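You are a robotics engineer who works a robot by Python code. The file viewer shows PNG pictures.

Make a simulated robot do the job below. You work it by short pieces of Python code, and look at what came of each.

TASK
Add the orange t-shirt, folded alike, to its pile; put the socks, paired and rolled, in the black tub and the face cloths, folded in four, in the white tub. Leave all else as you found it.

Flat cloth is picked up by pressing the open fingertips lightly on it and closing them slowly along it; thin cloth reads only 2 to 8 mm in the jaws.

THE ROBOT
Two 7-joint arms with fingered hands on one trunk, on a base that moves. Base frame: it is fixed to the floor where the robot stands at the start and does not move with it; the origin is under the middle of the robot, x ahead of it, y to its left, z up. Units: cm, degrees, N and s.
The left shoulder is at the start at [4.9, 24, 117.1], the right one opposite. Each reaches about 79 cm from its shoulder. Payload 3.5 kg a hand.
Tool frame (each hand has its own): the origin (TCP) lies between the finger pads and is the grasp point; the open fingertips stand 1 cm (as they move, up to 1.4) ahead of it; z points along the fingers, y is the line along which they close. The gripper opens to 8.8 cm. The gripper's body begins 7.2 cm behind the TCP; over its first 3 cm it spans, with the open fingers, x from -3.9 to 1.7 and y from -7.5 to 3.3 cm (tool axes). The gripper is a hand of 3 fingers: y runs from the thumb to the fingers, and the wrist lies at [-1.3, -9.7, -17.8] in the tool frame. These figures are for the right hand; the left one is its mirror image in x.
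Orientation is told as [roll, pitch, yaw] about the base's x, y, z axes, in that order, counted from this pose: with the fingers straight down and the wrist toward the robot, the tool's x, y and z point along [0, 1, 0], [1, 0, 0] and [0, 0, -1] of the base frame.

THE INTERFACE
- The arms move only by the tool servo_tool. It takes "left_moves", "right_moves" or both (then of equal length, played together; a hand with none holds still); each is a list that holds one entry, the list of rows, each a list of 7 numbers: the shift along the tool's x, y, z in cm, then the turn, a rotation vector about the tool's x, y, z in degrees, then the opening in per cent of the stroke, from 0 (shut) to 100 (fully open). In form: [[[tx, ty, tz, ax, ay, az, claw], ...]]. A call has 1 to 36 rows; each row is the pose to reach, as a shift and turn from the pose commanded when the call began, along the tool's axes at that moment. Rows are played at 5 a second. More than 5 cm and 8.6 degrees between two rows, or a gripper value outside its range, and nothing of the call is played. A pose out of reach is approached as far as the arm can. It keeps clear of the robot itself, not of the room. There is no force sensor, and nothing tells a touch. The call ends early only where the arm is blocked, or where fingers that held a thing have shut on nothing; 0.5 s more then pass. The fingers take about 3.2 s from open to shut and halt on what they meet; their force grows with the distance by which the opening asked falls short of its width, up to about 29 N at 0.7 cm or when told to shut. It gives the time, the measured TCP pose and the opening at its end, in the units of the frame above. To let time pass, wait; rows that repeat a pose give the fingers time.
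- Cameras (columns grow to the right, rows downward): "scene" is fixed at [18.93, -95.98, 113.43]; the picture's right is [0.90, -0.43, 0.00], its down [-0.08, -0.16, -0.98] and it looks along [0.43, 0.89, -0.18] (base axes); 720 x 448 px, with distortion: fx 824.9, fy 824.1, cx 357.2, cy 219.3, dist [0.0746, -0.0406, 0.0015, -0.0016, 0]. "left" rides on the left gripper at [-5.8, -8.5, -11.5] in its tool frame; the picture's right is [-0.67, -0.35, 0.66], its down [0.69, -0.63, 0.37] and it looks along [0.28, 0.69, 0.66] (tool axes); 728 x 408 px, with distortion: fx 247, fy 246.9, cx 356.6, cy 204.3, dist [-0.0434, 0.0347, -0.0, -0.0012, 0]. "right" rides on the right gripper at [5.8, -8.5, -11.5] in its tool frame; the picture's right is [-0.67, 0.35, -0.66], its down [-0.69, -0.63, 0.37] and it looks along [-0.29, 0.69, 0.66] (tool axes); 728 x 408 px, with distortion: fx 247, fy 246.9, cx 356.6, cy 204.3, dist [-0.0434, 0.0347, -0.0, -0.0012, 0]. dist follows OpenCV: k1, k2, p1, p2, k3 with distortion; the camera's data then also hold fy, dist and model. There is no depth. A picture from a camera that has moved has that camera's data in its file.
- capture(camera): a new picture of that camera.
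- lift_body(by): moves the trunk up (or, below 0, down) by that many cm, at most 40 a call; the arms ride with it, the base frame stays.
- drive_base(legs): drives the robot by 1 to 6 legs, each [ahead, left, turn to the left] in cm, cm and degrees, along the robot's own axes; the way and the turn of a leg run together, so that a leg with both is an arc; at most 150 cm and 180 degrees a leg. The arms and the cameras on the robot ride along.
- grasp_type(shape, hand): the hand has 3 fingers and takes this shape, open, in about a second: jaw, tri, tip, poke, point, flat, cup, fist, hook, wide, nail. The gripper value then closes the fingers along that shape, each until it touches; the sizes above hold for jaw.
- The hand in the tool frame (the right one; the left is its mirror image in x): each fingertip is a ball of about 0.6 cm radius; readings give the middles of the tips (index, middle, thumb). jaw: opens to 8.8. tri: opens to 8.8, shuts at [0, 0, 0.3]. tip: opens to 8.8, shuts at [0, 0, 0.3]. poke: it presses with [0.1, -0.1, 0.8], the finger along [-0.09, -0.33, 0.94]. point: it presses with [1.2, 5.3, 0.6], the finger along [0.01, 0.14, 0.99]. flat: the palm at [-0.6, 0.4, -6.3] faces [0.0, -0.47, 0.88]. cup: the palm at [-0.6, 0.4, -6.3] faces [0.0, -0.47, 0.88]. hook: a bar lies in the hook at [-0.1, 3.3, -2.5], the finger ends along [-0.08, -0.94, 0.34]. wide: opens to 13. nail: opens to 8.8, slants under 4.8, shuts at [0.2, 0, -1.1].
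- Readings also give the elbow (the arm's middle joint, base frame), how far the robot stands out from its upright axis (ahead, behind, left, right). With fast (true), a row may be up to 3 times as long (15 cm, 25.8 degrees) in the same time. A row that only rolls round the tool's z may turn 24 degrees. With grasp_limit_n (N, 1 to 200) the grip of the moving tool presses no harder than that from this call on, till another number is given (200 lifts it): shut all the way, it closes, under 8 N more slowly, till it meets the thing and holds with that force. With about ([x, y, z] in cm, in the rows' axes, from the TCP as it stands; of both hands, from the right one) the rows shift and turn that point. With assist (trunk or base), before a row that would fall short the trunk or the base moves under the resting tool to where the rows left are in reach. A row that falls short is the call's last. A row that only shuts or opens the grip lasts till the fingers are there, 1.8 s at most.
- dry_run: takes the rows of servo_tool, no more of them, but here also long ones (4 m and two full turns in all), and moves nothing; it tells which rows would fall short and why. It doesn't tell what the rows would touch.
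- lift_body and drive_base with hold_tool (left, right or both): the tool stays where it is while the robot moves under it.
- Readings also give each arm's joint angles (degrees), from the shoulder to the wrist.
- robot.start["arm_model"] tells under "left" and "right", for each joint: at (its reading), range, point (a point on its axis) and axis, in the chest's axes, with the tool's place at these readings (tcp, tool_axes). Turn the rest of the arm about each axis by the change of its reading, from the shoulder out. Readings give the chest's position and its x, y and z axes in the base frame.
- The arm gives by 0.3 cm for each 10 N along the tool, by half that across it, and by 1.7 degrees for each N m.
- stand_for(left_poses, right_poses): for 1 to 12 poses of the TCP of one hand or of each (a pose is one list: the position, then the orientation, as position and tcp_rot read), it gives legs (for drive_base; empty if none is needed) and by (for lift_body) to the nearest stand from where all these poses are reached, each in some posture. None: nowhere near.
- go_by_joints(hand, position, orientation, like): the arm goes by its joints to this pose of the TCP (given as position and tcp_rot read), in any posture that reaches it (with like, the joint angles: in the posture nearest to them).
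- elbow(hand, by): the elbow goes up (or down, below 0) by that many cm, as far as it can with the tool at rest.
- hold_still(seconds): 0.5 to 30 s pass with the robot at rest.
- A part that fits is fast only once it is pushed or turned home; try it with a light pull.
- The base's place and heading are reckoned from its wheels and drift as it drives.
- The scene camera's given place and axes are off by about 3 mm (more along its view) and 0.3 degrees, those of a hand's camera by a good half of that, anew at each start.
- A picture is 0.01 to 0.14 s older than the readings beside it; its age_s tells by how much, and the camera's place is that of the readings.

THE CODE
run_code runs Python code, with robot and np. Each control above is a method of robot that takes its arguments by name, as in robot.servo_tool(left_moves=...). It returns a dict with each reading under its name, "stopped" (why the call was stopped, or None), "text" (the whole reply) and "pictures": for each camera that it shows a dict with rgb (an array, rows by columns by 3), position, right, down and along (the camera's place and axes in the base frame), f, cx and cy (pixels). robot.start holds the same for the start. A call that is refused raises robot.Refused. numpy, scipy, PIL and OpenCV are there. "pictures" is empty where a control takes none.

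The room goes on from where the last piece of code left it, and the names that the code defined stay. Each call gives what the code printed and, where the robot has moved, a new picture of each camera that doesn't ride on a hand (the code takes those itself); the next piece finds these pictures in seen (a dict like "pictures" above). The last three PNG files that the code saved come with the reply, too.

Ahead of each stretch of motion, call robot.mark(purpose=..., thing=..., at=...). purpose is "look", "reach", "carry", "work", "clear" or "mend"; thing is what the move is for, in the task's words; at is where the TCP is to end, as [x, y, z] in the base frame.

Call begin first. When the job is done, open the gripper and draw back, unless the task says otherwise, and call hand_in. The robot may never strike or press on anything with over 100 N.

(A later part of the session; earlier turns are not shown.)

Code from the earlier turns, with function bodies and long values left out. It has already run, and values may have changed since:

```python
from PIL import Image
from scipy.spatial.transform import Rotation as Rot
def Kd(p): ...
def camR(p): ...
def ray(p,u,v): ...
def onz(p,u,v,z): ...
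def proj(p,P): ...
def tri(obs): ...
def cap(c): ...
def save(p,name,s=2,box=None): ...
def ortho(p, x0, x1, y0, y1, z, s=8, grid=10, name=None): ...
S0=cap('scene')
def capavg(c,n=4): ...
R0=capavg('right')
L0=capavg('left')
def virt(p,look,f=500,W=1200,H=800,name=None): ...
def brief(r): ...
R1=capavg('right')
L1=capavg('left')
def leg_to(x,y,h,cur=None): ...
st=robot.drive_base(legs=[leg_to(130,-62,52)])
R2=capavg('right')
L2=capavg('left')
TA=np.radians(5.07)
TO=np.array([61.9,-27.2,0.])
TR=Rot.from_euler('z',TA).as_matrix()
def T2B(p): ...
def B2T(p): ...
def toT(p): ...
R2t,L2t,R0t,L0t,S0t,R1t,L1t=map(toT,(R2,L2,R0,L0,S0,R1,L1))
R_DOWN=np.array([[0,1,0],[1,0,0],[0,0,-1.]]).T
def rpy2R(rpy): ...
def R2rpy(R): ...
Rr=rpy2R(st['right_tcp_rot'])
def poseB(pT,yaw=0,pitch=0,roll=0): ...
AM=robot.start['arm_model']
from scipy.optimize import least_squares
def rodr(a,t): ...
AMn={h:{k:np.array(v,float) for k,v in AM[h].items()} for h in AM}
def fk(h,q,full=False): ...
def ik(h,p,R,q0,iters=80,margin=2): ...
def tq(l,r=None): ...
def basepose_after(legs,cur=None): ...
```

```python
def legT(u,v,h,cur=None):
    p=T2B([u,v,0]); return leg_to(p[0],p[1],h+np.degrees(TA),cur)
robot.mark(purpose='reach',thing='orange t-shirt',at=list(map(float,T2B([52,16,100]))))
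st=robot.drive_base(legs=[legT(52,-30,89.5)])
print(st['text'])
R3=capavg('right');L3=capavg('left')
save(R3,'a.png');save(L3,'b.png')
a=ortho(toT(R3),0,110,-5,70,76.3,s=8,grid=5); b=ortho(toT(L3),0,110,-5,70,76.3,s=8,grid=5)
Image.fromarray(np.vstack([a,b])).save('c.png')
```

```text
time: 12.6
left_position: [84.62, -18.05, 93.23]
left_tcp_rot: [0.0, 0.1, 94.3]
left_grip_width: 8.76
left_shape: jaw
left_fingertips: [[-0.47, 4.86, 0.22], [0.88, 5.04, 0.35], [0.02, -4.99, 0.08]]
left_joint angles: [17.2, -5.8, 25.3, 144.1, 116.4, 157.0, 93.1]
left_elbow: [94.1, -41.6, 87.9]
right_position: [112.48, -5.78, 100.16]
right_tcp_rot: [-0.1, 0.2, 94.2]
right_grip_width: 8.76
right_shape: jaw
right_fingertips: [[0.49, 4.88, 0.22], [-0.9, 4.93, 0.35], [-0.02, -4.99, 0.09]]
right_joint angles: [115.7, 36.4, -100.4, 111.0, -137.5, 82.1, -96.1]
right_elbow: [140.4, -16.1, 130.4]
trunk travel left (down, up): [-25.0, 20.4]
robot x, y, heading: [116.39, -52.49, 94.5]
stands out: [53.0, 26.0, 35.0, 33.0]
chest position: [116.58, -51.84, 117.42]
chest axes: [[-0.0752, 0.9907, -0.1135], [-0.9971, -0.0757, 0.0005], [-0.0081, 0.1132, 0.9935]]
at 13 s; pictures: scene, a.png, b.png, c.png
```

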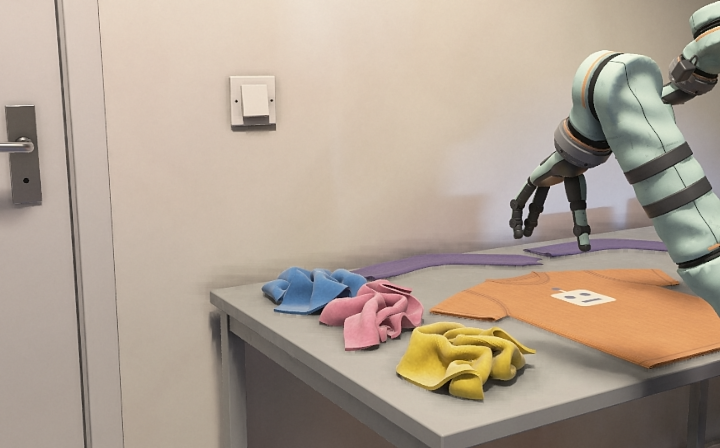

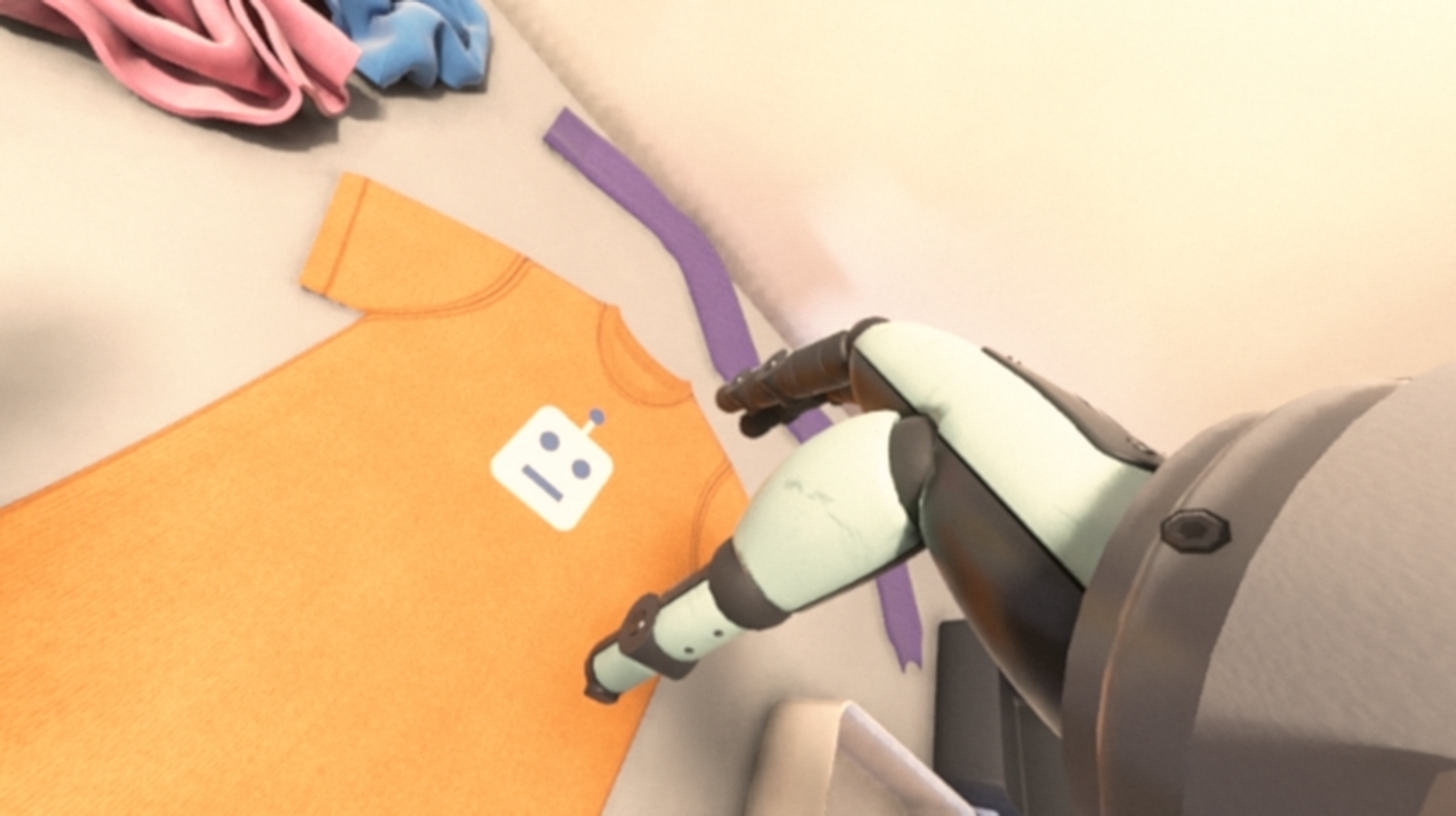

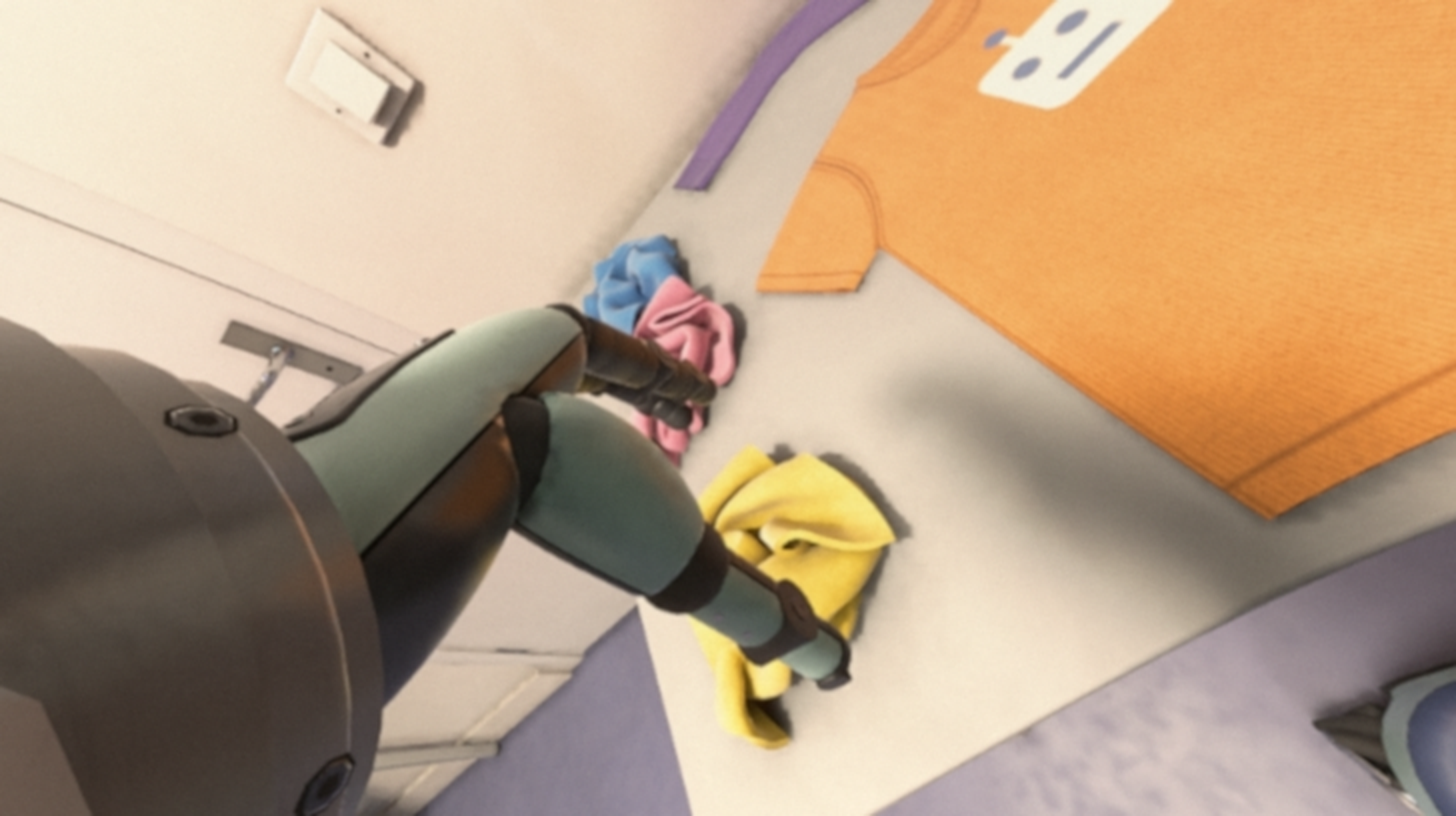

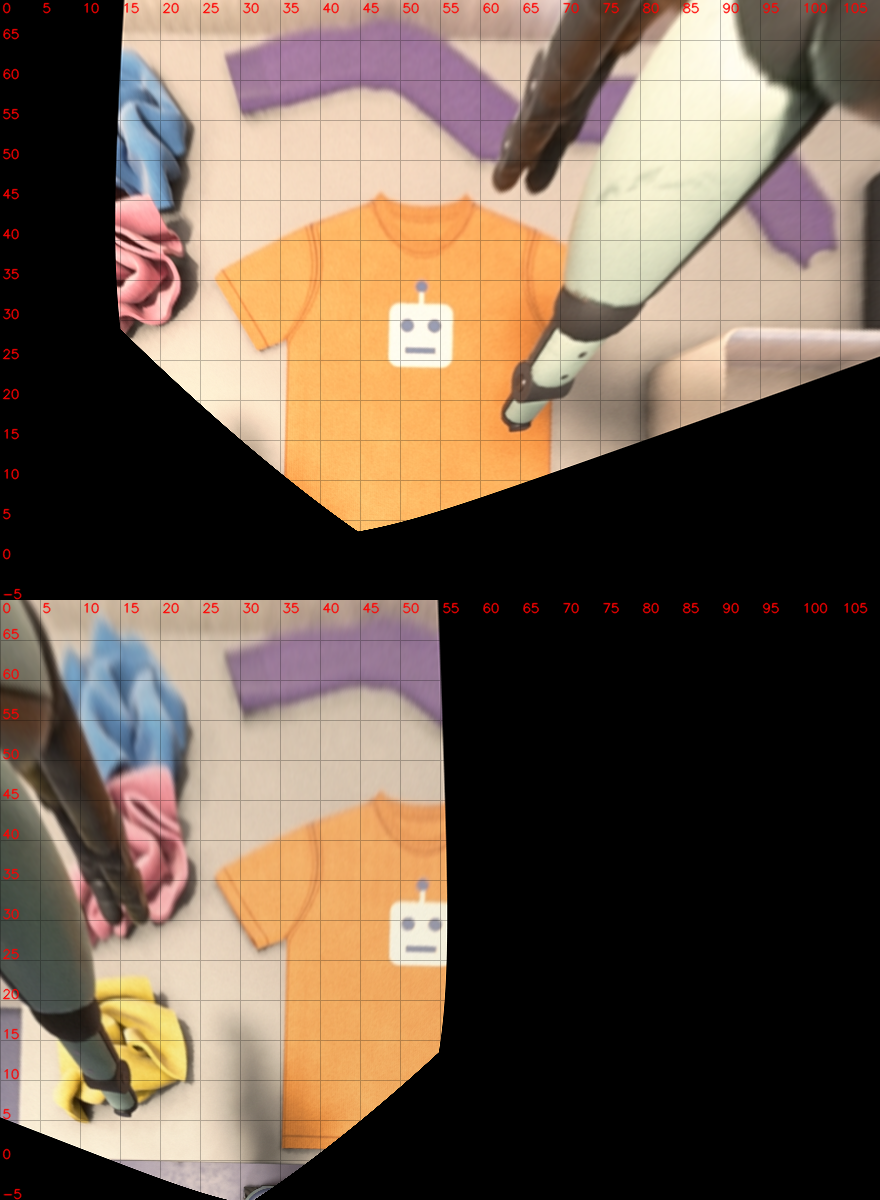

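```python
def blob(p,u,v,r=4,ch=None):
    im=p['rgb'].astype(float); u0,v0=int(round(u)),int(round(v))
    w=im[v0-r:v0+r+1,u0-r:u0+r+1,0]; w=np.clip(np.percentile(w,60)-w,0,None)
    Y,X=np.mgrid[v0-r:v0+r+1,u0-r:u0+r+1]; return (X*w).sum()/w.sum(),(Y*w).sum()/w.sum()
R3t,L3t=toT(R3),toT(L3)
F={}
for n,(a,b) in {'ant':((298.3,207.5),(497,19.5)),'eyeL':((274.5,220),(513,34)),'eyeR':((290.3,234),(535.5,10.5))}.items():
    a=blob(R3,*a,6);b=blob(L3,*b,8); F[n]=tri([(R3t,*a),(L3t,*b)]); print(n,a,b,F[n])
print('sleeve tip',tri([(R3t,172,86),(L3t,378.5,145.5)]))
print('cuff',tri([(R3t,283,53.5),(L3t,337,93.5)]))
# table front edge pts
def edgepts(p,pts,z): return np.array([onz(p,u/2-.25,v/2-.25,z) for u,v in pts])
print(edgepts(L3t,[(875,815),(1030,727),(1230,618),(1455,507),(638,598),(692,812)],75.7))
print(edgepts(R2t,[(0,551),(400,520),(740,495)],75.7))
save(L3,'a.png',4,(400,180,728,408))
save(S0,'b.png',4,(400,230,720,448))
```

```text
ant (np.float64(298.02349894963123), np.float64(207.86970540817822)) (np.float64(497.0968011708133), np.float64(19.05415011499059)) (array([52.64775189, 34.04620737, 76.51788433]), array([0.03, 0.03]))
eyeL (np.float64(274.348394571334), np.float64(220.16931479642503)) (np.float64(512.7979012825496), np.float64(33.825884181888846)) (array([50.86629136, 29.21645974, 76.51559507]), array([0.04, 0.04]))
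eyeR (np.float64(290.08889531893004), np.float64(234.1428755144033)) (np.float64(535.453585771658), np.float64(10.551233505450373)) (array([54.23901609, 29.13788133, 76.51393674]), array([0.03, 0.03]))
sleeve tip (array([26.84591669, 35.29281297, 76.12022073]), array([0.02, 0.02]))
cuff (array([28.16785002, 63.55105284, 75.98441498]), array([0.03, 0.03]))
[[ 1.36200226e+01  1.21481703e-02  7.57000000e+01]
 [ 2.26668591e+01 -1.93368190e-01  7.57000000e+01]
 [ 3.16168712e+01 -3.57884166e-01  7.57000000e+01]
 [ 3.86088959e+01 -2.71396257e-01  7.57000000e+01]
 [ 2.46621294e+00  1.97549729e+01  7.57000000e+01]
 [ 1.87749190e+00  4.70838853e+00  7.57000000e+01]]
[[ 80.31636065  -1.67115772  75.7       ]
 [ 93.88084484  -2.0647109   75.7       ]
 [124.9248674   -2.50228039  75.7       ]]
at 13 s; pictures: a.png, b.png
```

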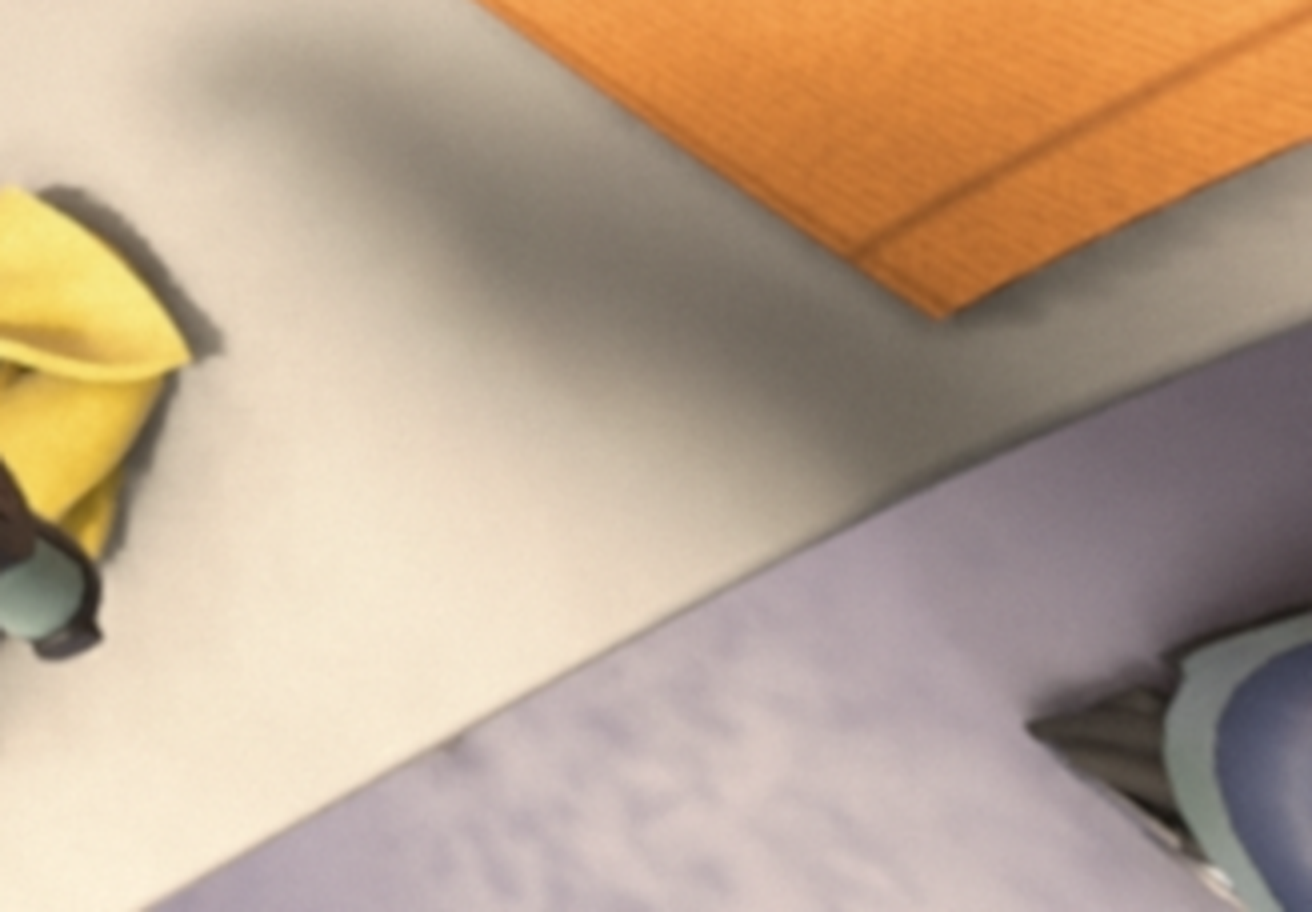

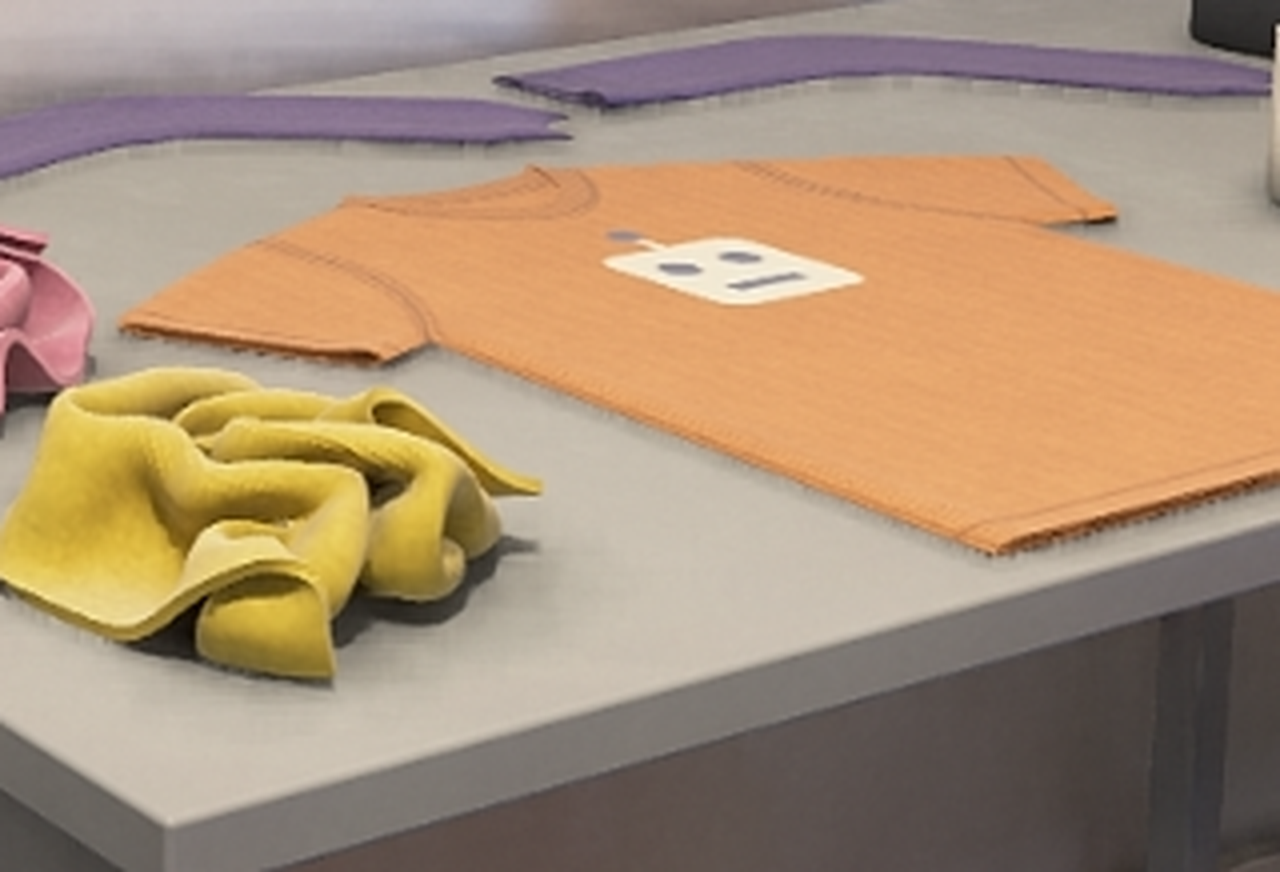

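```python
from scipy.interpolate import PchipInterpolator
def shiftT(du,dv,dth):
    global TO,TA,TR
    TO=T2B([du,dv,0]); TA=TA+np.radians(dth); TR=Rot.from_euler('z',TA).as_matrix()
SCN=dict(S0t)   # scene camera in table axes (fixed)
shiftT(1.7,0.2,-1.1)
ZT=75.85
R3t,L3t=toT(R3),toT(L3)
def RT(yaw=0,pitch=0,roll=0):
    # table-frame tool rotation. yaw 0: fingers side away from robot. pitch>0: fingers lean to the finger side; roll about closing axis (>0: tips lean to tool +x, the left at yaw 0)
    return Rot.from_euler('z',90+yaw,degrees=True).as_matrix()@Rot.from_euler('x',roll,degrees=True).as_matrix()@Rot.from_euler('y',-pitch,degrees=True).as_matrix()@R_DOWN
CMD={}; OPEN={'left':100.,'right':100.}
def meas(h,r=None):
    r=r or st
    return B2T(r[h+'_position']),TR.T@rpy2R(r[h+'_tcp_rot'])
def sync(hs=('left','right')):
    for h in hs:
        CMD[h]=(np.array(st[h+'_position'],float),rpy2R(st[h+'_tcp_rot']))
def cur(h): return B2T(CMD[h][0]),TR.T@CMD[h][1]
sync()
def traj(h,keys,lin=False):
    # keys: (row, p or None, R or None, open or None)
    p0,R0=cur(h); ts=[0];ps=[p0];Rs=[R0];os=[OPEN[h]]
    for k in keys:
        ts.append(k[0]); ps.append(ps[-1] if k[1] is None else np.array(k[1],float)); Rs.append(Rs[-1] if k[2] is None else k[2]); os.append(os[-1] if len(k)<4 or k[3] is None else k[3])
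    t=np.arange(1,ts[-1]+1)
    P=np.array([np.interp(t,ts,np.array(ps)[:,i]) for i in range(3)]).T if lin or len(ts)<3 else PchipInterpolator(ts,np.array(ps))(t)
    from scipy.spatial.transform import Slerp
    RR=Slerp(ts,Rot.from_matrix(np.array(Rs)))(t).as_matrix()
    O=np.interp(t,ts,os)
    return [(P[i],RR[i],O[i]) for i in range(len(t))]
def rows(h,tr,base=None):
    p0,R0=base or CMD[h]; out=[]
    for p,R,o in tr:
        out.append([*map(float,R0.T@(T2B(p)-p0)),*map(float,np.degrees(Rot.from_matrix(R0.T@TR@R).as_rotvec())),float(np.clip(o,0,100))])
    return out
def steps(h,tr):
    p0,R0=cur(h); mp=mr=0
    for p,R,o in tr:
        mp=max(mp,np.linalg.norm(p-p0)); mr=max(mr,np.degrees(Rot.from_matrix(R0.T@R).magnitude())); p0,R0=p,R
    return round(mp,1),round(mr,1)
def show(r=None):
    r=r or st
    if r.get('stopped'): print('STOPPED:',r['stopped'])
    for h in ('left','right'):
        p,R=meas(h,r); pc,Rc=cur(h)
        print(h,'T',p.round(2),'err',(p-pc).round(2),'rot err %.1f'%np.degrees(Rot.from_matrix(Rc.T@R).magnitude()),'w',r[h+'_grip_width'],'elb',B2T(r[h+'_elbow']).round(0),'q',np.round(r[h+'_joint angles']).astype(int).tolist())
    b=r['robot x, y, heading']
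    print('t',r['time'],'base',B2T([b[0],b[1],0])[:2].round(1),round(b[2]-np.degrees(TA),1),'chest',B2T(r['chest position']).round(1),'bow %.1f'%np.degrees(np.arcsin(-r['chest axes'][0][2])),r['trunk travel left (down, up)'])
def dry(L=None,R=None):
    kw={}
    for h,tr in (('left',L),('right',R)):
        if tr:
            print(h,steps(h,tr),len(tr)); k=max(1,int(np.ceil(len(tr)/36))); t2=tr[::-1][::k][::-1]; kw[h+'_moves']=[rows(h,t2)]
    q=robot.dry_run(**kw); print(q['text'][:900]); return q
def go(L=None,R=None,quiet=False,**kw):
    global st
    n=max(len(L or []),len(R or []))
    trs={h:tr+[tr[-1]]*(n-len(tr)) for h,tr in (('left',L),('right',R)) if tr}
    for i in range(0,n,36):
        a={h+'_moves':[rows(h,tr[i:i+36])] for h,tr in trs.items()}
        st=robot.servo_tool(**a,**kw)
        for h,tr in trs.items():
            p,Rm,o=tr[i:i+36][-1]; CMD[h]=(T2B(p),TR@Rm); OPEN[h]=o
        if st['stopped']:
            print(st['text']); show(); sync(list(trs)); return False
    if not quiet: show()
    return True
def mark(purpose,thing,pT): robot.mark(purpose=purpose,thing=thing,at=[round(float(x),1) for x in T2B(pT)])
show()
a=ortho(R3t,15,85,-5,55,76.3,s=14,grid=5,name='a.png')
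L=traj('left',[(12,[37,30,97],RT(10),68)]); R=traj('right',[(12,[63,30,97],RT(-10),68)])
q=dry(L,R); print(q.keys())
```

```text
left T [21.6   7.32 93.23] err [0. 0. 0.] rot err 0.0 w 8.76 elb [ 29. -17.  88.] q [17, -6, 25, 144, 116, 157, 93]
right T [ 50.25  17.63 100.16] err [0. 0. 0.] rot err 0.0 w 8.76 elb [ 77.   5. 130.] q [116, 36, -100, 111, -138, 82, -96]
t 12.6 base [ 50.9 -29.2] 90.5 chest [ 51.1 -28.6 117.4] bow 6.5 [-25.0, 20.4]
left (np.float64(2.3), np.float64(0.8)) 12
right (np.float64(1.5), np.float64(0.9)) 12
every row is in reach
left fingertips at the last pose, as now bent (base frame): [[97.7, 10.4, 96.9], [96.3, 10.2, 96.8], [99.6, 0.7, 97.0]]
right fingertips at the last pose, as now bent (base frame): [[124.3, 12.3, 96.9], [125.7, 12.3, 96.8], [123.8, 2.4, 97.0]]
dict_keys(['stopped', 'text', 'every row is in reach', 'left fingertips at the last pose, as now bent (base frame)', 'right fingertips at the last pose, as now bent (base frame)', 'pictures'])
at 13 s; pictures: scene, a.png
```

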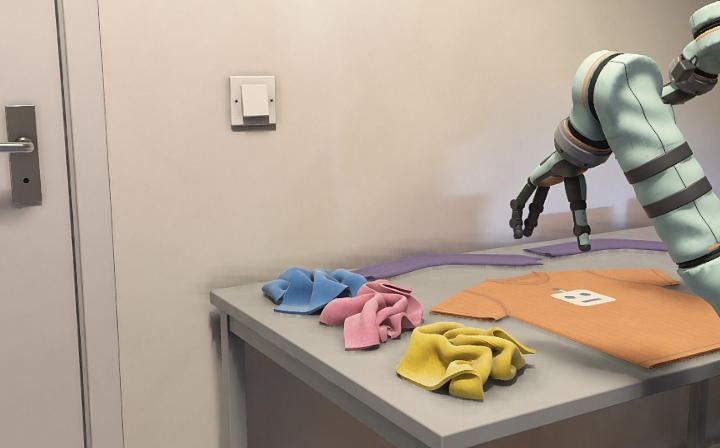

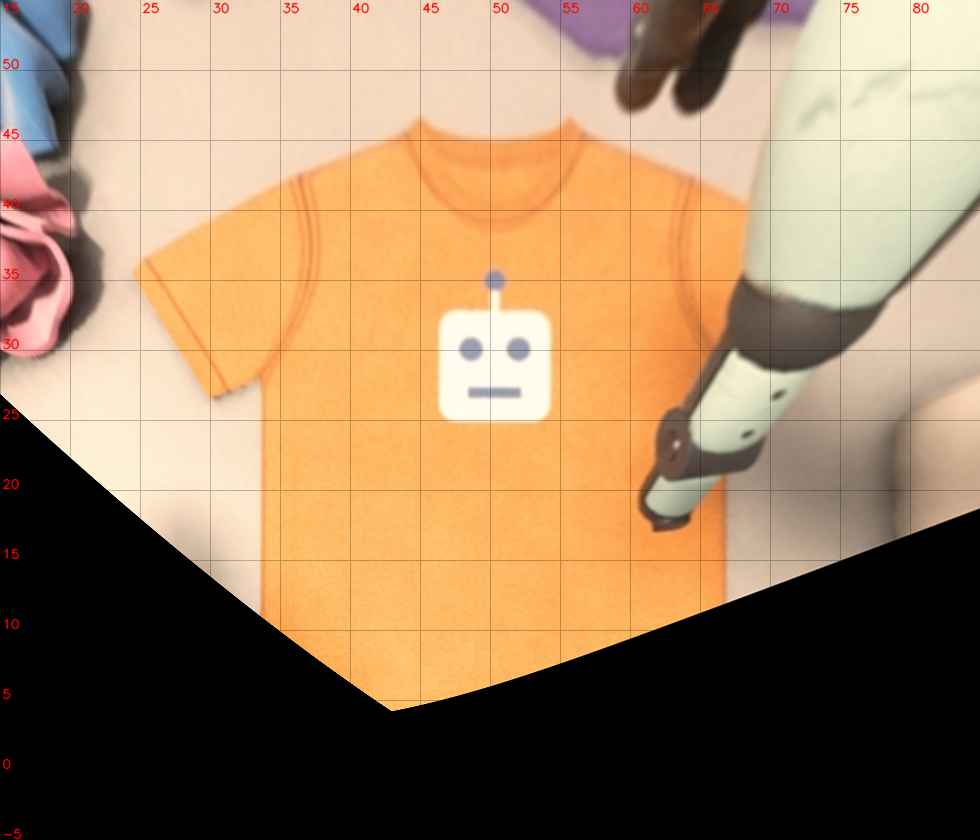

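```python
mark('reach','orange t-shirt',[38.5,40,77])
go(L,R)
print(st['left_fingertips'],st['right_fingertips'])
st=robot.lift_body(by=-11); sync(); show(); print(st['text'])
```

```text
left T [36.98 29.95 97.01] err [-0.02 -0.05  0.01] rot err 0.1 w 6.13 elb [31. -2. 97.] q [50, 0, 0, 93, 125, 125, 156]
right T [62.91 29.99 97.17] err [-0.09 -0.01  0.17] rot err 0.3 w 6.05 elb [ 84.   5. 127.] q [106, 48, -104, 94, -135, 70, -107]
t 16.1 base [ 50.9 -29.2] 90.5 chest [ 51.1 -28.4 117.4] bow 6.6 [-25.0, 20.4]
[[-0.52, 3.59, 0.48], [0.96, 3.56, 0.26], [0.03, -3.6, 0.26]] [[0.46, 3.58, 0.26], [-0.88, 3.63, 0.24], [-0.02, -3.6, 0.36]]
left T [36.98 29.81 86.24] err [0. 0. 0.] rot err 0.0 w 6.16 elb [29.  2. 83.] q [55, 5, -4, 106, 118, 142, 148]
right T [62.98 29.81 86.32] err [0. 0. 0.] rot err 0.0 w 6.05 elb [ 86.   8. 116.] q [118, 55, -106, 107, -138, 76, -102]
t 18.0 base [ 50.9 -29.2] 90.5 chest [ 51.1 -24.1 105.6] bow 15.1 [-14.0, 31.4]
time: 18.0
left_position: [98.4, 5.45, 86.24]
left_tcp_rot: [-0.1, -0.1, 104.0]
left_grip_width: 6.16
left_shape: jaw
left_fingertips: [[-0.52, 3.59, 0.48], [0.96, 3.56, 0.26], [0.03, -3.6, 0.26]]
left_joint angles: [55.0, 5.2, -3.9, 106.2, 117.5, 141.8, 148.1]
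left_elbow: [92.4, -22.9, 83.3]
right_position: [124.34, 7.25, 86.32]
right_tcp_rot: [-0.2, 0.0, 84.1]
right_grip_width: 6.05
right_shape: jaw
right_fingertips: [[0.46, 3.58, 0.26], [-0.88, 3.63, 0.24], [-0.02, -3.6, 0.36]]
right_joint angles: [118.1, 54.6, -105.8, 107.0, -138.4, 75.5, -102.3]
right_elbow: [148.9, -12.7, 116.2]
trunk travel left (down, up): [-14.0, 31.4]
robot x, y, heading: [116.4, -52.48, 94.5]
stands out: [65.0, 25.0, 30.0, 42.0]
chest position: [116.22, -47.33, 105.64]
chest axes: [[-0.0729, 0.9629, -0.2599], [-0.9972, -0.0754, 0.0002], [-0.0194, 0.2592, 0.9656]]
at 18 s; pictures: scene
```

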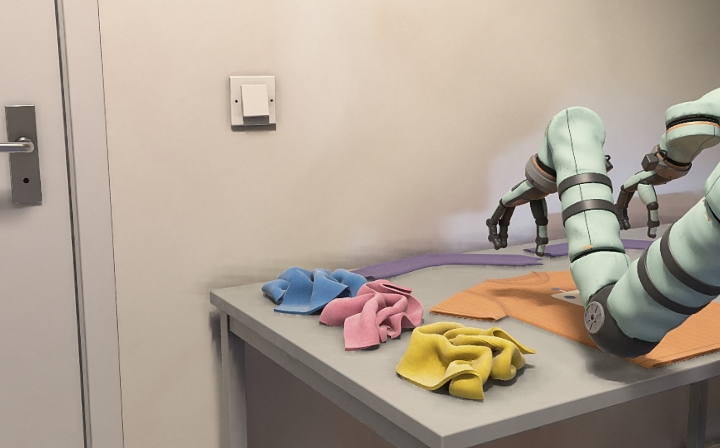

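```python
def chestT(r=None):
    r=r or st
    return B2T(r['chest position']),TR.T@np.array(r['chest axes']).T
def to_chest(p,R,ch=None):
    c,Rc=ch or chestT(); return Rc.T@(p-c),Rc.T@R
def elbT(h,q,ch=None):
    c,Rc=ch or chestT(); return c+Rc@fk(h,q,True)[2][3]
def nullsweep(h,q,p,R,sgn,n=40,ch=None):
    pc,Rc=to_chest(p,R,ch); out=[]; prev=None
    for i in range(n):
        _,_,pts,axs=fk(h,q,True); pp=fk(h,q)[0]
        J=np.vstack([np.cross(axs,pp-pts).T,20*axs.T]); nv=np.linalg.svd(J)[2][-1]
        if prev is None:
            if (elbT(h,q+nv,ch)[2]-elbT(h,q,ch)[2])*sgn<0: nv=-nv
        elif nv@prev<0: nv=-nv
        prev=nv
        q2,e=ik(h,pc,Rc,q+8*nv)
        if e>0.1 or np.linalg.norm(q2-q)<1: break
        q=q2; out.append(q)
    return out
for h in ('left','right'):
    q=np.array(st[h+'_joint angles']); p,R=meas(h)
    c,Rc=chestT(); print(h,c+Rc@fk(h,q)[0],p)
    for sg in (1,-1):
        for qq in nullsweep(h,q,p,R,sg)[::3]: print(sg,qq.round(0),elbT(h,qq).round(0))
```

```text
left [37.07238511 29.55796792 86.52846244] [36.97706346 29.81200936 86.24      ]
1 [ 55.   9.  -7. 105. 122. 141. 153.] [27.  2. 84.]
1 [ 57.  20. -16. 106. 136. 140. 166.] [22.  4. 86.]
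-1 [ 55.   1.   0. 105. 115. 139. 145.] [31.  1. 83.]
-1 [ 56. -13.  12. 106. 106. 130. 137.] [38. -0. 84.]
right [63.03198184 29.57100781 86.624828  ] [62.97944028 29.81175653 86.32      ]
1 [ 121.   53. -110.  106. -136.   72. -100.] [ 85.   8. 117.]
1 [ 131.   49. -124.  106. -128.   60.  -91.] [ 82.   8. 121.]
1 [ 140.   42. -137.  105. -120.   47.  -82.] [ 78.   7. 124.]
-1 [ 114.   55. -101.  106. -141.   79. -105.] [ 87.   9. 115.]
-1 [ 103.   56.  -87.  106. -149.   89. -115.] [ 88.   9. 110.]
-1 [  93.   54.  -73.  106. -158.   99. -124.] [ 89.   9. 106.]
at 18 s; pictures: none, as the robot has not moved
```

```python
def ik_elb(h,p,R,q0,ez,ch=None,iters=150,lim=False):
    # ik with elbow height target, optionally without wrist roll limits
    c,Rc=ch or chestT(); pc,Rt=to_chest(np.array(p,float),R,(c,Rc))
    m=AMn[h]; lo=m['range'][:,0].copy(); hi=m['range'][:,1].copy()
    if not lim: lo[[4,6]]=-400; hi[[4,6]]=400
    def f(q):
        a,B,pts,_=fk(h,q,True)
        return np.r_[a-pc,20*Rot.from_matrix(B@Rt.T).as_rotvec(),0.05*((c+Rc@pts[3])[2]-ez)]
    s=least_squares(f,np.clip(q0,lo+.1,hi-.1),bounds=(lo,hi),max_nfev=iters)
    q=s.x.copy(); q[[4,6]]=(q[[4,6]]+180)%360-180
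    return q,np.linalg.norm(s.fun[:6])
qa=np.array([100,50,-80,100,-150,90,-120.]); qb=np.array([100,50,-80,100,-20,-90,10.])
for P in ([38,40,77],[38,10,77],[25,20,77],[50,20,77]):
  for yaw in (60,10,-45,-90,-135):
    s=''
    for q0 in (qa,qb):
        q,e=ik_elb('left',P,RT(yaw),q0,103); s+=' | %s e%.1f %s'%(q.round(0).astype(int).tolist(),e,elbT('left',q).round(0))
    print(P,yaw,s)
```

```text
[38, 40, 77] 60  | [99, 22, -94, 45, -145, 100, -100] e0.0 [ 29.  12. 103.] | [99, 22, -94, 45, 96, -100, 141] e0.0 [ 29.  12. 103.]
[38, 40, 77] 10  | [93, 41, -86, 72, -146, 69, -123] e0.0 [ 19.  11. 103.] | [93, 41, -86, 72, 72, -69, 96] e0.0 [ 19.  11. 103.]
[38, 40, 77] -45  | [91, 45, -86, 61, -86, 43, 153] e0.0 [ 17.  10. 103.] | [91, 45, -86, 61, 116, -43, -5] e0.0 [ 17.  10. 103.]
[38, 40, 77] -90  | [94, 23, -93, 11, -59, 88, 61] e1.1 [ 28.  12. 100.] | [94, 23, -89, 11, 168, -88, -67] e1.1 [ 28.  12. 100.]
[38, 40, 77] -135  | [96, 21, -91, 11, -79, 109, 17] e5.7 [ 30.  12. 101.] | [96, 21, -90, 11, 169, -109, -93] e5.7 [ 30.  12. 101.]
[38, 10, 77] 60  | [93, 41, -92, 128, -172, 145, -69] e0.0 [ 19.  11. 103.] | [16, -23, -24, 125, -7, -147, 109] e0.0 [ 40. -18.  78.]
[38, 10, 77] 10  | [88, 55, -95, 143, 173, 118, -97] e0.0 [ 12.   7. 103.] | [88, 55, -95, 143, 73, -118, 163] e0.0 [ 12.   7. 103.]
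[38, 10, 77] -45  | [72, 74, -80, 141, -159, 59, -140] e0.0 [  3.  -1. 103.] | [72, 74, -80, 141, 52, -59, 71] e0.0 [  3.  -1. 103.]
[38, 10, 77] -90  | [72, 74, -75, 126, -100, 47, 138] e0.0 [  3.  -0. 103.] | [72, 74, -75, 126, 105, -47, -17] e0.0 [  3.  -0. 103.]
[38, 10, 77] -135  | [82, 63, -80, 111, -83, 76, 77] e0.0 [  8.   4. 103.] | [82, 63, -80, 111, 139, -76, -61] e0.0 [  8.   4. 103.]
[25, 20, 77] 60  | [81, 65, -80, 119, -174, 126, -89] e0.0 [  7.   4. 103.] | [34, 7, -4, 117, 43, -164, 128] e0.0 [26. -7. 77.]
[25, 20, 77] 10  | [65, 79, -68, 128, -168, 83, -115] e0.0 [  1.  -3. 103.] | [65, 79, -68, 128, 59, -83, 112] e0.0 [  1.  -3. 103.]
[25, 20, 77] -45  | [53, 84, -54, 116, -113, 43, 170] e0.0 [ -0.  -7. 103.] | [53, 84, -54, 116, 90, -43, 13] e0.0 [ -0.  -7. 103.]
[25, 20, 77] -90  | [66, 78, -64, 98, -77, 66, 92] e0.0 [  2.  -3. 103.] | [66, 78, -64, 98, 139, -66, -53] e0.0 [  2.  -3. 103.]
[25, 20, 77] -135  | [79, 66, -75, 82, -86, 101, 39] e0.0 [  7.   3. 103.] | [79, 66, -75, 82, 156, -101, -78] e0.0 [  7.   3. 103.]
[50, 20, 77] 60  | [99, 20, -89, 90, -164, 135, -80] e0.0 [ 30.  12. 103.] | [46, -23, -19, 88, 22, -164, 147] e0.1 [42. -7. 82.]
[50, 20, 77] 10  | [96, 34, -90, 111, -170, 107, -100] e0.0 [ 23.  12. 103.] | [96, 34, -90, 111, 78, -107, 148] e0.0 [ 23.  12. 103.]
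[50, 20, 77] -45  | [90, 48, -87, 113, -148, 57, -139] e0.0 [ 15.   9. 103.] | [90, 48, -87, 113, 63, -57, 71] e0.0 [ 15.   9. 103.]
[50, 20, 77] -90  | [90, 47, -85, 98, -91, 47, 138] e0.0 [ 16.   9. 103.] | [90, 47, -85, 98, 114, -47, -18] e0.0 [ 16.   9. 103.]
[50, 20, 77] -135  | [95, 35, -87, 75, -75, 81, 68] e0.0 [ 22.  11. 103.] | [95, 35, -87, 75, 151, -81, -66] e0.0 [ 22.  11. 103.]
at 18 s; pictures: none, as the robot has not moved
```

```python
HP=np.array([[0,5,0.9],[0,-5,0.9],[0,0,0.9],[5.8,-8.5,-11.5],[-1.3,-9.7,-17.8],[0,5,-6]])
def simj(h,q0,q1,n=12):
    c,Rc=chestT(); hp=HP*([1,1,1] if h=='right' else [-1,1,1])
    for s in np.linspace(0,1,n):
        q=q0+(q1-q0)*s; p,R,pts,_=fk(h,q,True); P=(p+hp@R.T)@Rc.T+c
        print('%.2f'%s,'tcp',P[2].round(0),'cam',P[3].round(0),'wr',P[4].round(0),'minz %.0f'%P[:,2].min(),'elb',(c+Rc@pts[3]).round(0))
QT={}
for h,P,yaw in (('left',[36,38,90],10),('right',[64.6,38,90],-10)):
    q,e=ik_elb(h,P,RT(yaw),qb,110); QT[h]=q; print(h,q.round(0),e)
    simj(h,np.array(st[h+'_joint angles']),q)
```

```text
left [103.  52. -81.  85.  87. -83.  96.] 6.202980172444616e-11
0.00 tcp [37. 30. 86.] cam [44. 22. 98.] wr [ 37.  20. 104.] minz 86 elb [29.  2. 83.]
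0.09 tcp [33. 35. 93.] cam [44. 24. 98.] wr [ 40.  20. 106.] minz 91 elb [28.  4. 85.]
0.18 tcp [ 32.  38. 102.] cam [42. 26. 99.] wr [ 42.  20. 107.] minz 99 elb [27.  6. 87.]
0.27 tcp [ 35.  38. 113.] cam [ 41.  27. 102.] wr [ 44.  20. 107.] minz 102 elb [25.  7. 90.]
0.36 tcp [ 42.  36. 121.] cam [ 41.  28. 107.] wr [ 45.  20. 107.] minz 107 elb [24.  8. 92.]
0.45 tcp [ 51.  33. 124.] cam [ 42.  29. 111.] wr [ 46.  21. 107.] minz 107 elb [23.  9. 95.]
0.55 tcp [ 59.  29. 122.] cam [ 45.  28. 114.] wr [ 46.  22. 107.] minz 107 elb [22. 10. 97.]
0.64 tcp [ 64.  28. 115.] cam [ 48.  27. 115.] wr [ 46.  23. 107.] minz 107 elb [ 20.  10. 100.]
0.73 tcp [ 65.  29. 105.] cam [ 51.  26. 113.] wr [ 44.  24. 106.] minz 103 elb [ 19.  11. 102.]
0.82 tcp [60. 31. 96.] cam [ 51.  27. 109.] wr [ 42.  25. 107.] minz 95 elb [ 18.  10. 105.]
0.91 tcp [49. 35. 90.] cam [ 49.  29. 105.] wr [ 40.  27. 107.] minz 90 elb [ 16.  10. 108.]
1.00 tcp [36. 38. 89.] cam [ 43.  31. 102.] wr [ 36.  28. 108.] minz 89 elb [ 15.   9. 110.]
right [103.  51. -81.  85.  87. -85.  98.] 3.14036906646419e-11
0.00 tcp [63. 30. 86.] cam [56. 22. 98.] wr [ 63.  20. 104.] minz 86 elb [ 86.   8. 116.]
0.09 tcp [57. 27. 85.] cam [ 54.  24. 101.] wr [ 62.  21. 105.] minz 84 elb [ 86.   9. 116.]
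0.18 tcp [51. 26. 88.] cam [ 54.  26. 104.] wr [ 62.  21. 105.] minz 85 elb [ 86.   9. 115.]
0.27 tcp [46. 27. 93.] cam [ 56.  29. 105.] wr [ 62.  22. 105.] minz 88 elb [ 86.   9. 115.]
0.36 tcp [44. 30. 98.] cam [ 58.  32. 105.] wr [ 62.  23. 106.] minz 92 elb [ 86.   9. 114.]
0.45 tcp [ 45.  35. 102.] cam [ 61.  33. 103.] wr [ 62.  24. 106.] minz 96 elb [ 86.   9. 113.]
0.55 tcp [ 48.  39. 104.] cam [ 62.  32. 101.] wr [ 62.  24. 107.] minz 100 elb [ 86.   9. 113.]
0.64 tcp [ 52.  43. 103.] cam [62. 31. 99.] wr [ 63.  25. 107.] minz 99 elb [ 86.   9. 112.]
0.73 tcp [ 57.  45. 100.] cam [60. 29. 99.] wr [ 63.  26. 107.] minz 99 elb [ 86.  10. 112.]
0.82 tcp [61. 45. 96.] cam [59. 29. 99.] wr [ 63.  27. 107.] minz 94 elb [ 86.  10. 111.]
0.91 tcp [63. 42. 92.] cam [ 58.  29. 101.] wr [ 64.  27. 108.] minz 91 elb [ 86.  10. 111.]
1.00 tcp [65. 38. 89.] cam [ 57.  31. 102.] wr [ 64.  28. 108.] minz 89 elb [ 86.  10. 110.]
at 18 s; pictures: none, as the robot has not moved
```

```python
def gbj(h,P,R,q):
    global st
    st=robot.go_by_joints(hand=h,position=list(map(float,T2B(P))),orientation=list(map(float,R2rpy(TR@R))),like=list(map(float,q)))
    sync([h]); show()
for h,P,yaw in (('left',[36,38,90],10),('right',[64.6,38,90],-10)):
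    try: gbj(h,P,RT(yaw),QT[h])
    except robot.Refused as e: print(h,'refused',e)
```

```text
left T [35.99 37.99 89.95] err [0. 0. 0.] rot err 0.0 w 6.16 elb [ 15.   9. 111.] q [104, 53, -82, 86, 87, -83, 96]
right T [62.94 29.92 86.13] err [-0.04  0.11 -0.19] rot err 0.2 w 6.05 elb [ 86.   8. 116.] q [118, 54, -106, 107, -138, 75, -102]
t 22.5 base [ 50.9 -29.2] 90.5 chest [ 51.1 -24.  105.6] bow 15.2 [-14.0, 31.4]
left T [36.03 38.01 89.97] err [0.04 0.02 0.02] rot err 0.1 w 6.16 elb [ 15.   9. 111.] q [104, 53, -82, 86, 88, -83, 96]
right T [64.58 38.01 90.01] err [0. 0. 0.] rot err 0.0 w 6.05 elb [ 86.   9. 110.] q [104, 52, -81, 86, 87, -85, 99]
t 27.1 base [ 50.9 -29.2] 90.5 chest [ 51.1 -23.9 105.5] bow 15.2 [-14.0, 31.4]
at 27 s; pictures: scene
```

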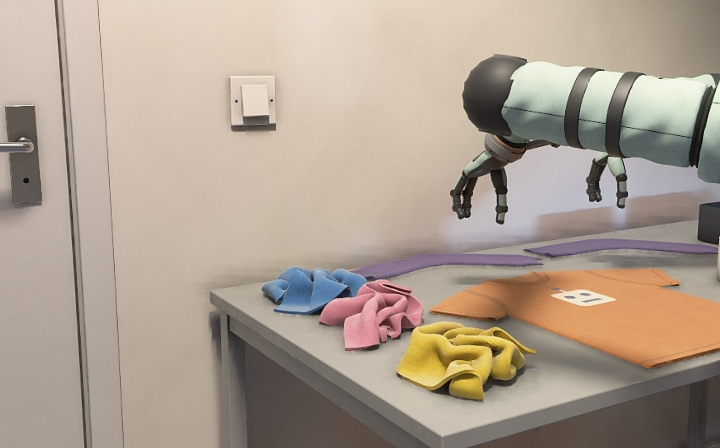

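```python
def caps(n=3):
    global Lc,Rc_,Sc
    Lc=toT(capavg('left',n)); Rc_=toT(capavg('right',n)); Sc=dict(SCN); Sc['rgb']=capavg('scene',n)['rgb']
caps()
save(Lc,'a.png');save(Rc_,'b.png')
def tipsT(h,r=None):
    r=r or st; p,R=meas(h,r); return p+np.array(r[h+'_fingertips'])@R.T
save(Sc,'c.png',5,(430,150,660,330))
print(proj(SCN,tipsT('left')),proj(SCN,tipsT('right')))
```

```text
[[468.02378158 217.07566634]
 [462.11766161 216.81931261]
 [499.78418019 222.06461762]] [[593.29637618 201.54038726]
 [599.29534395 200.99868356]
 [621.22109216 208.10444557]]
at 27 s; pictures: a.png, b.png, c.png
```

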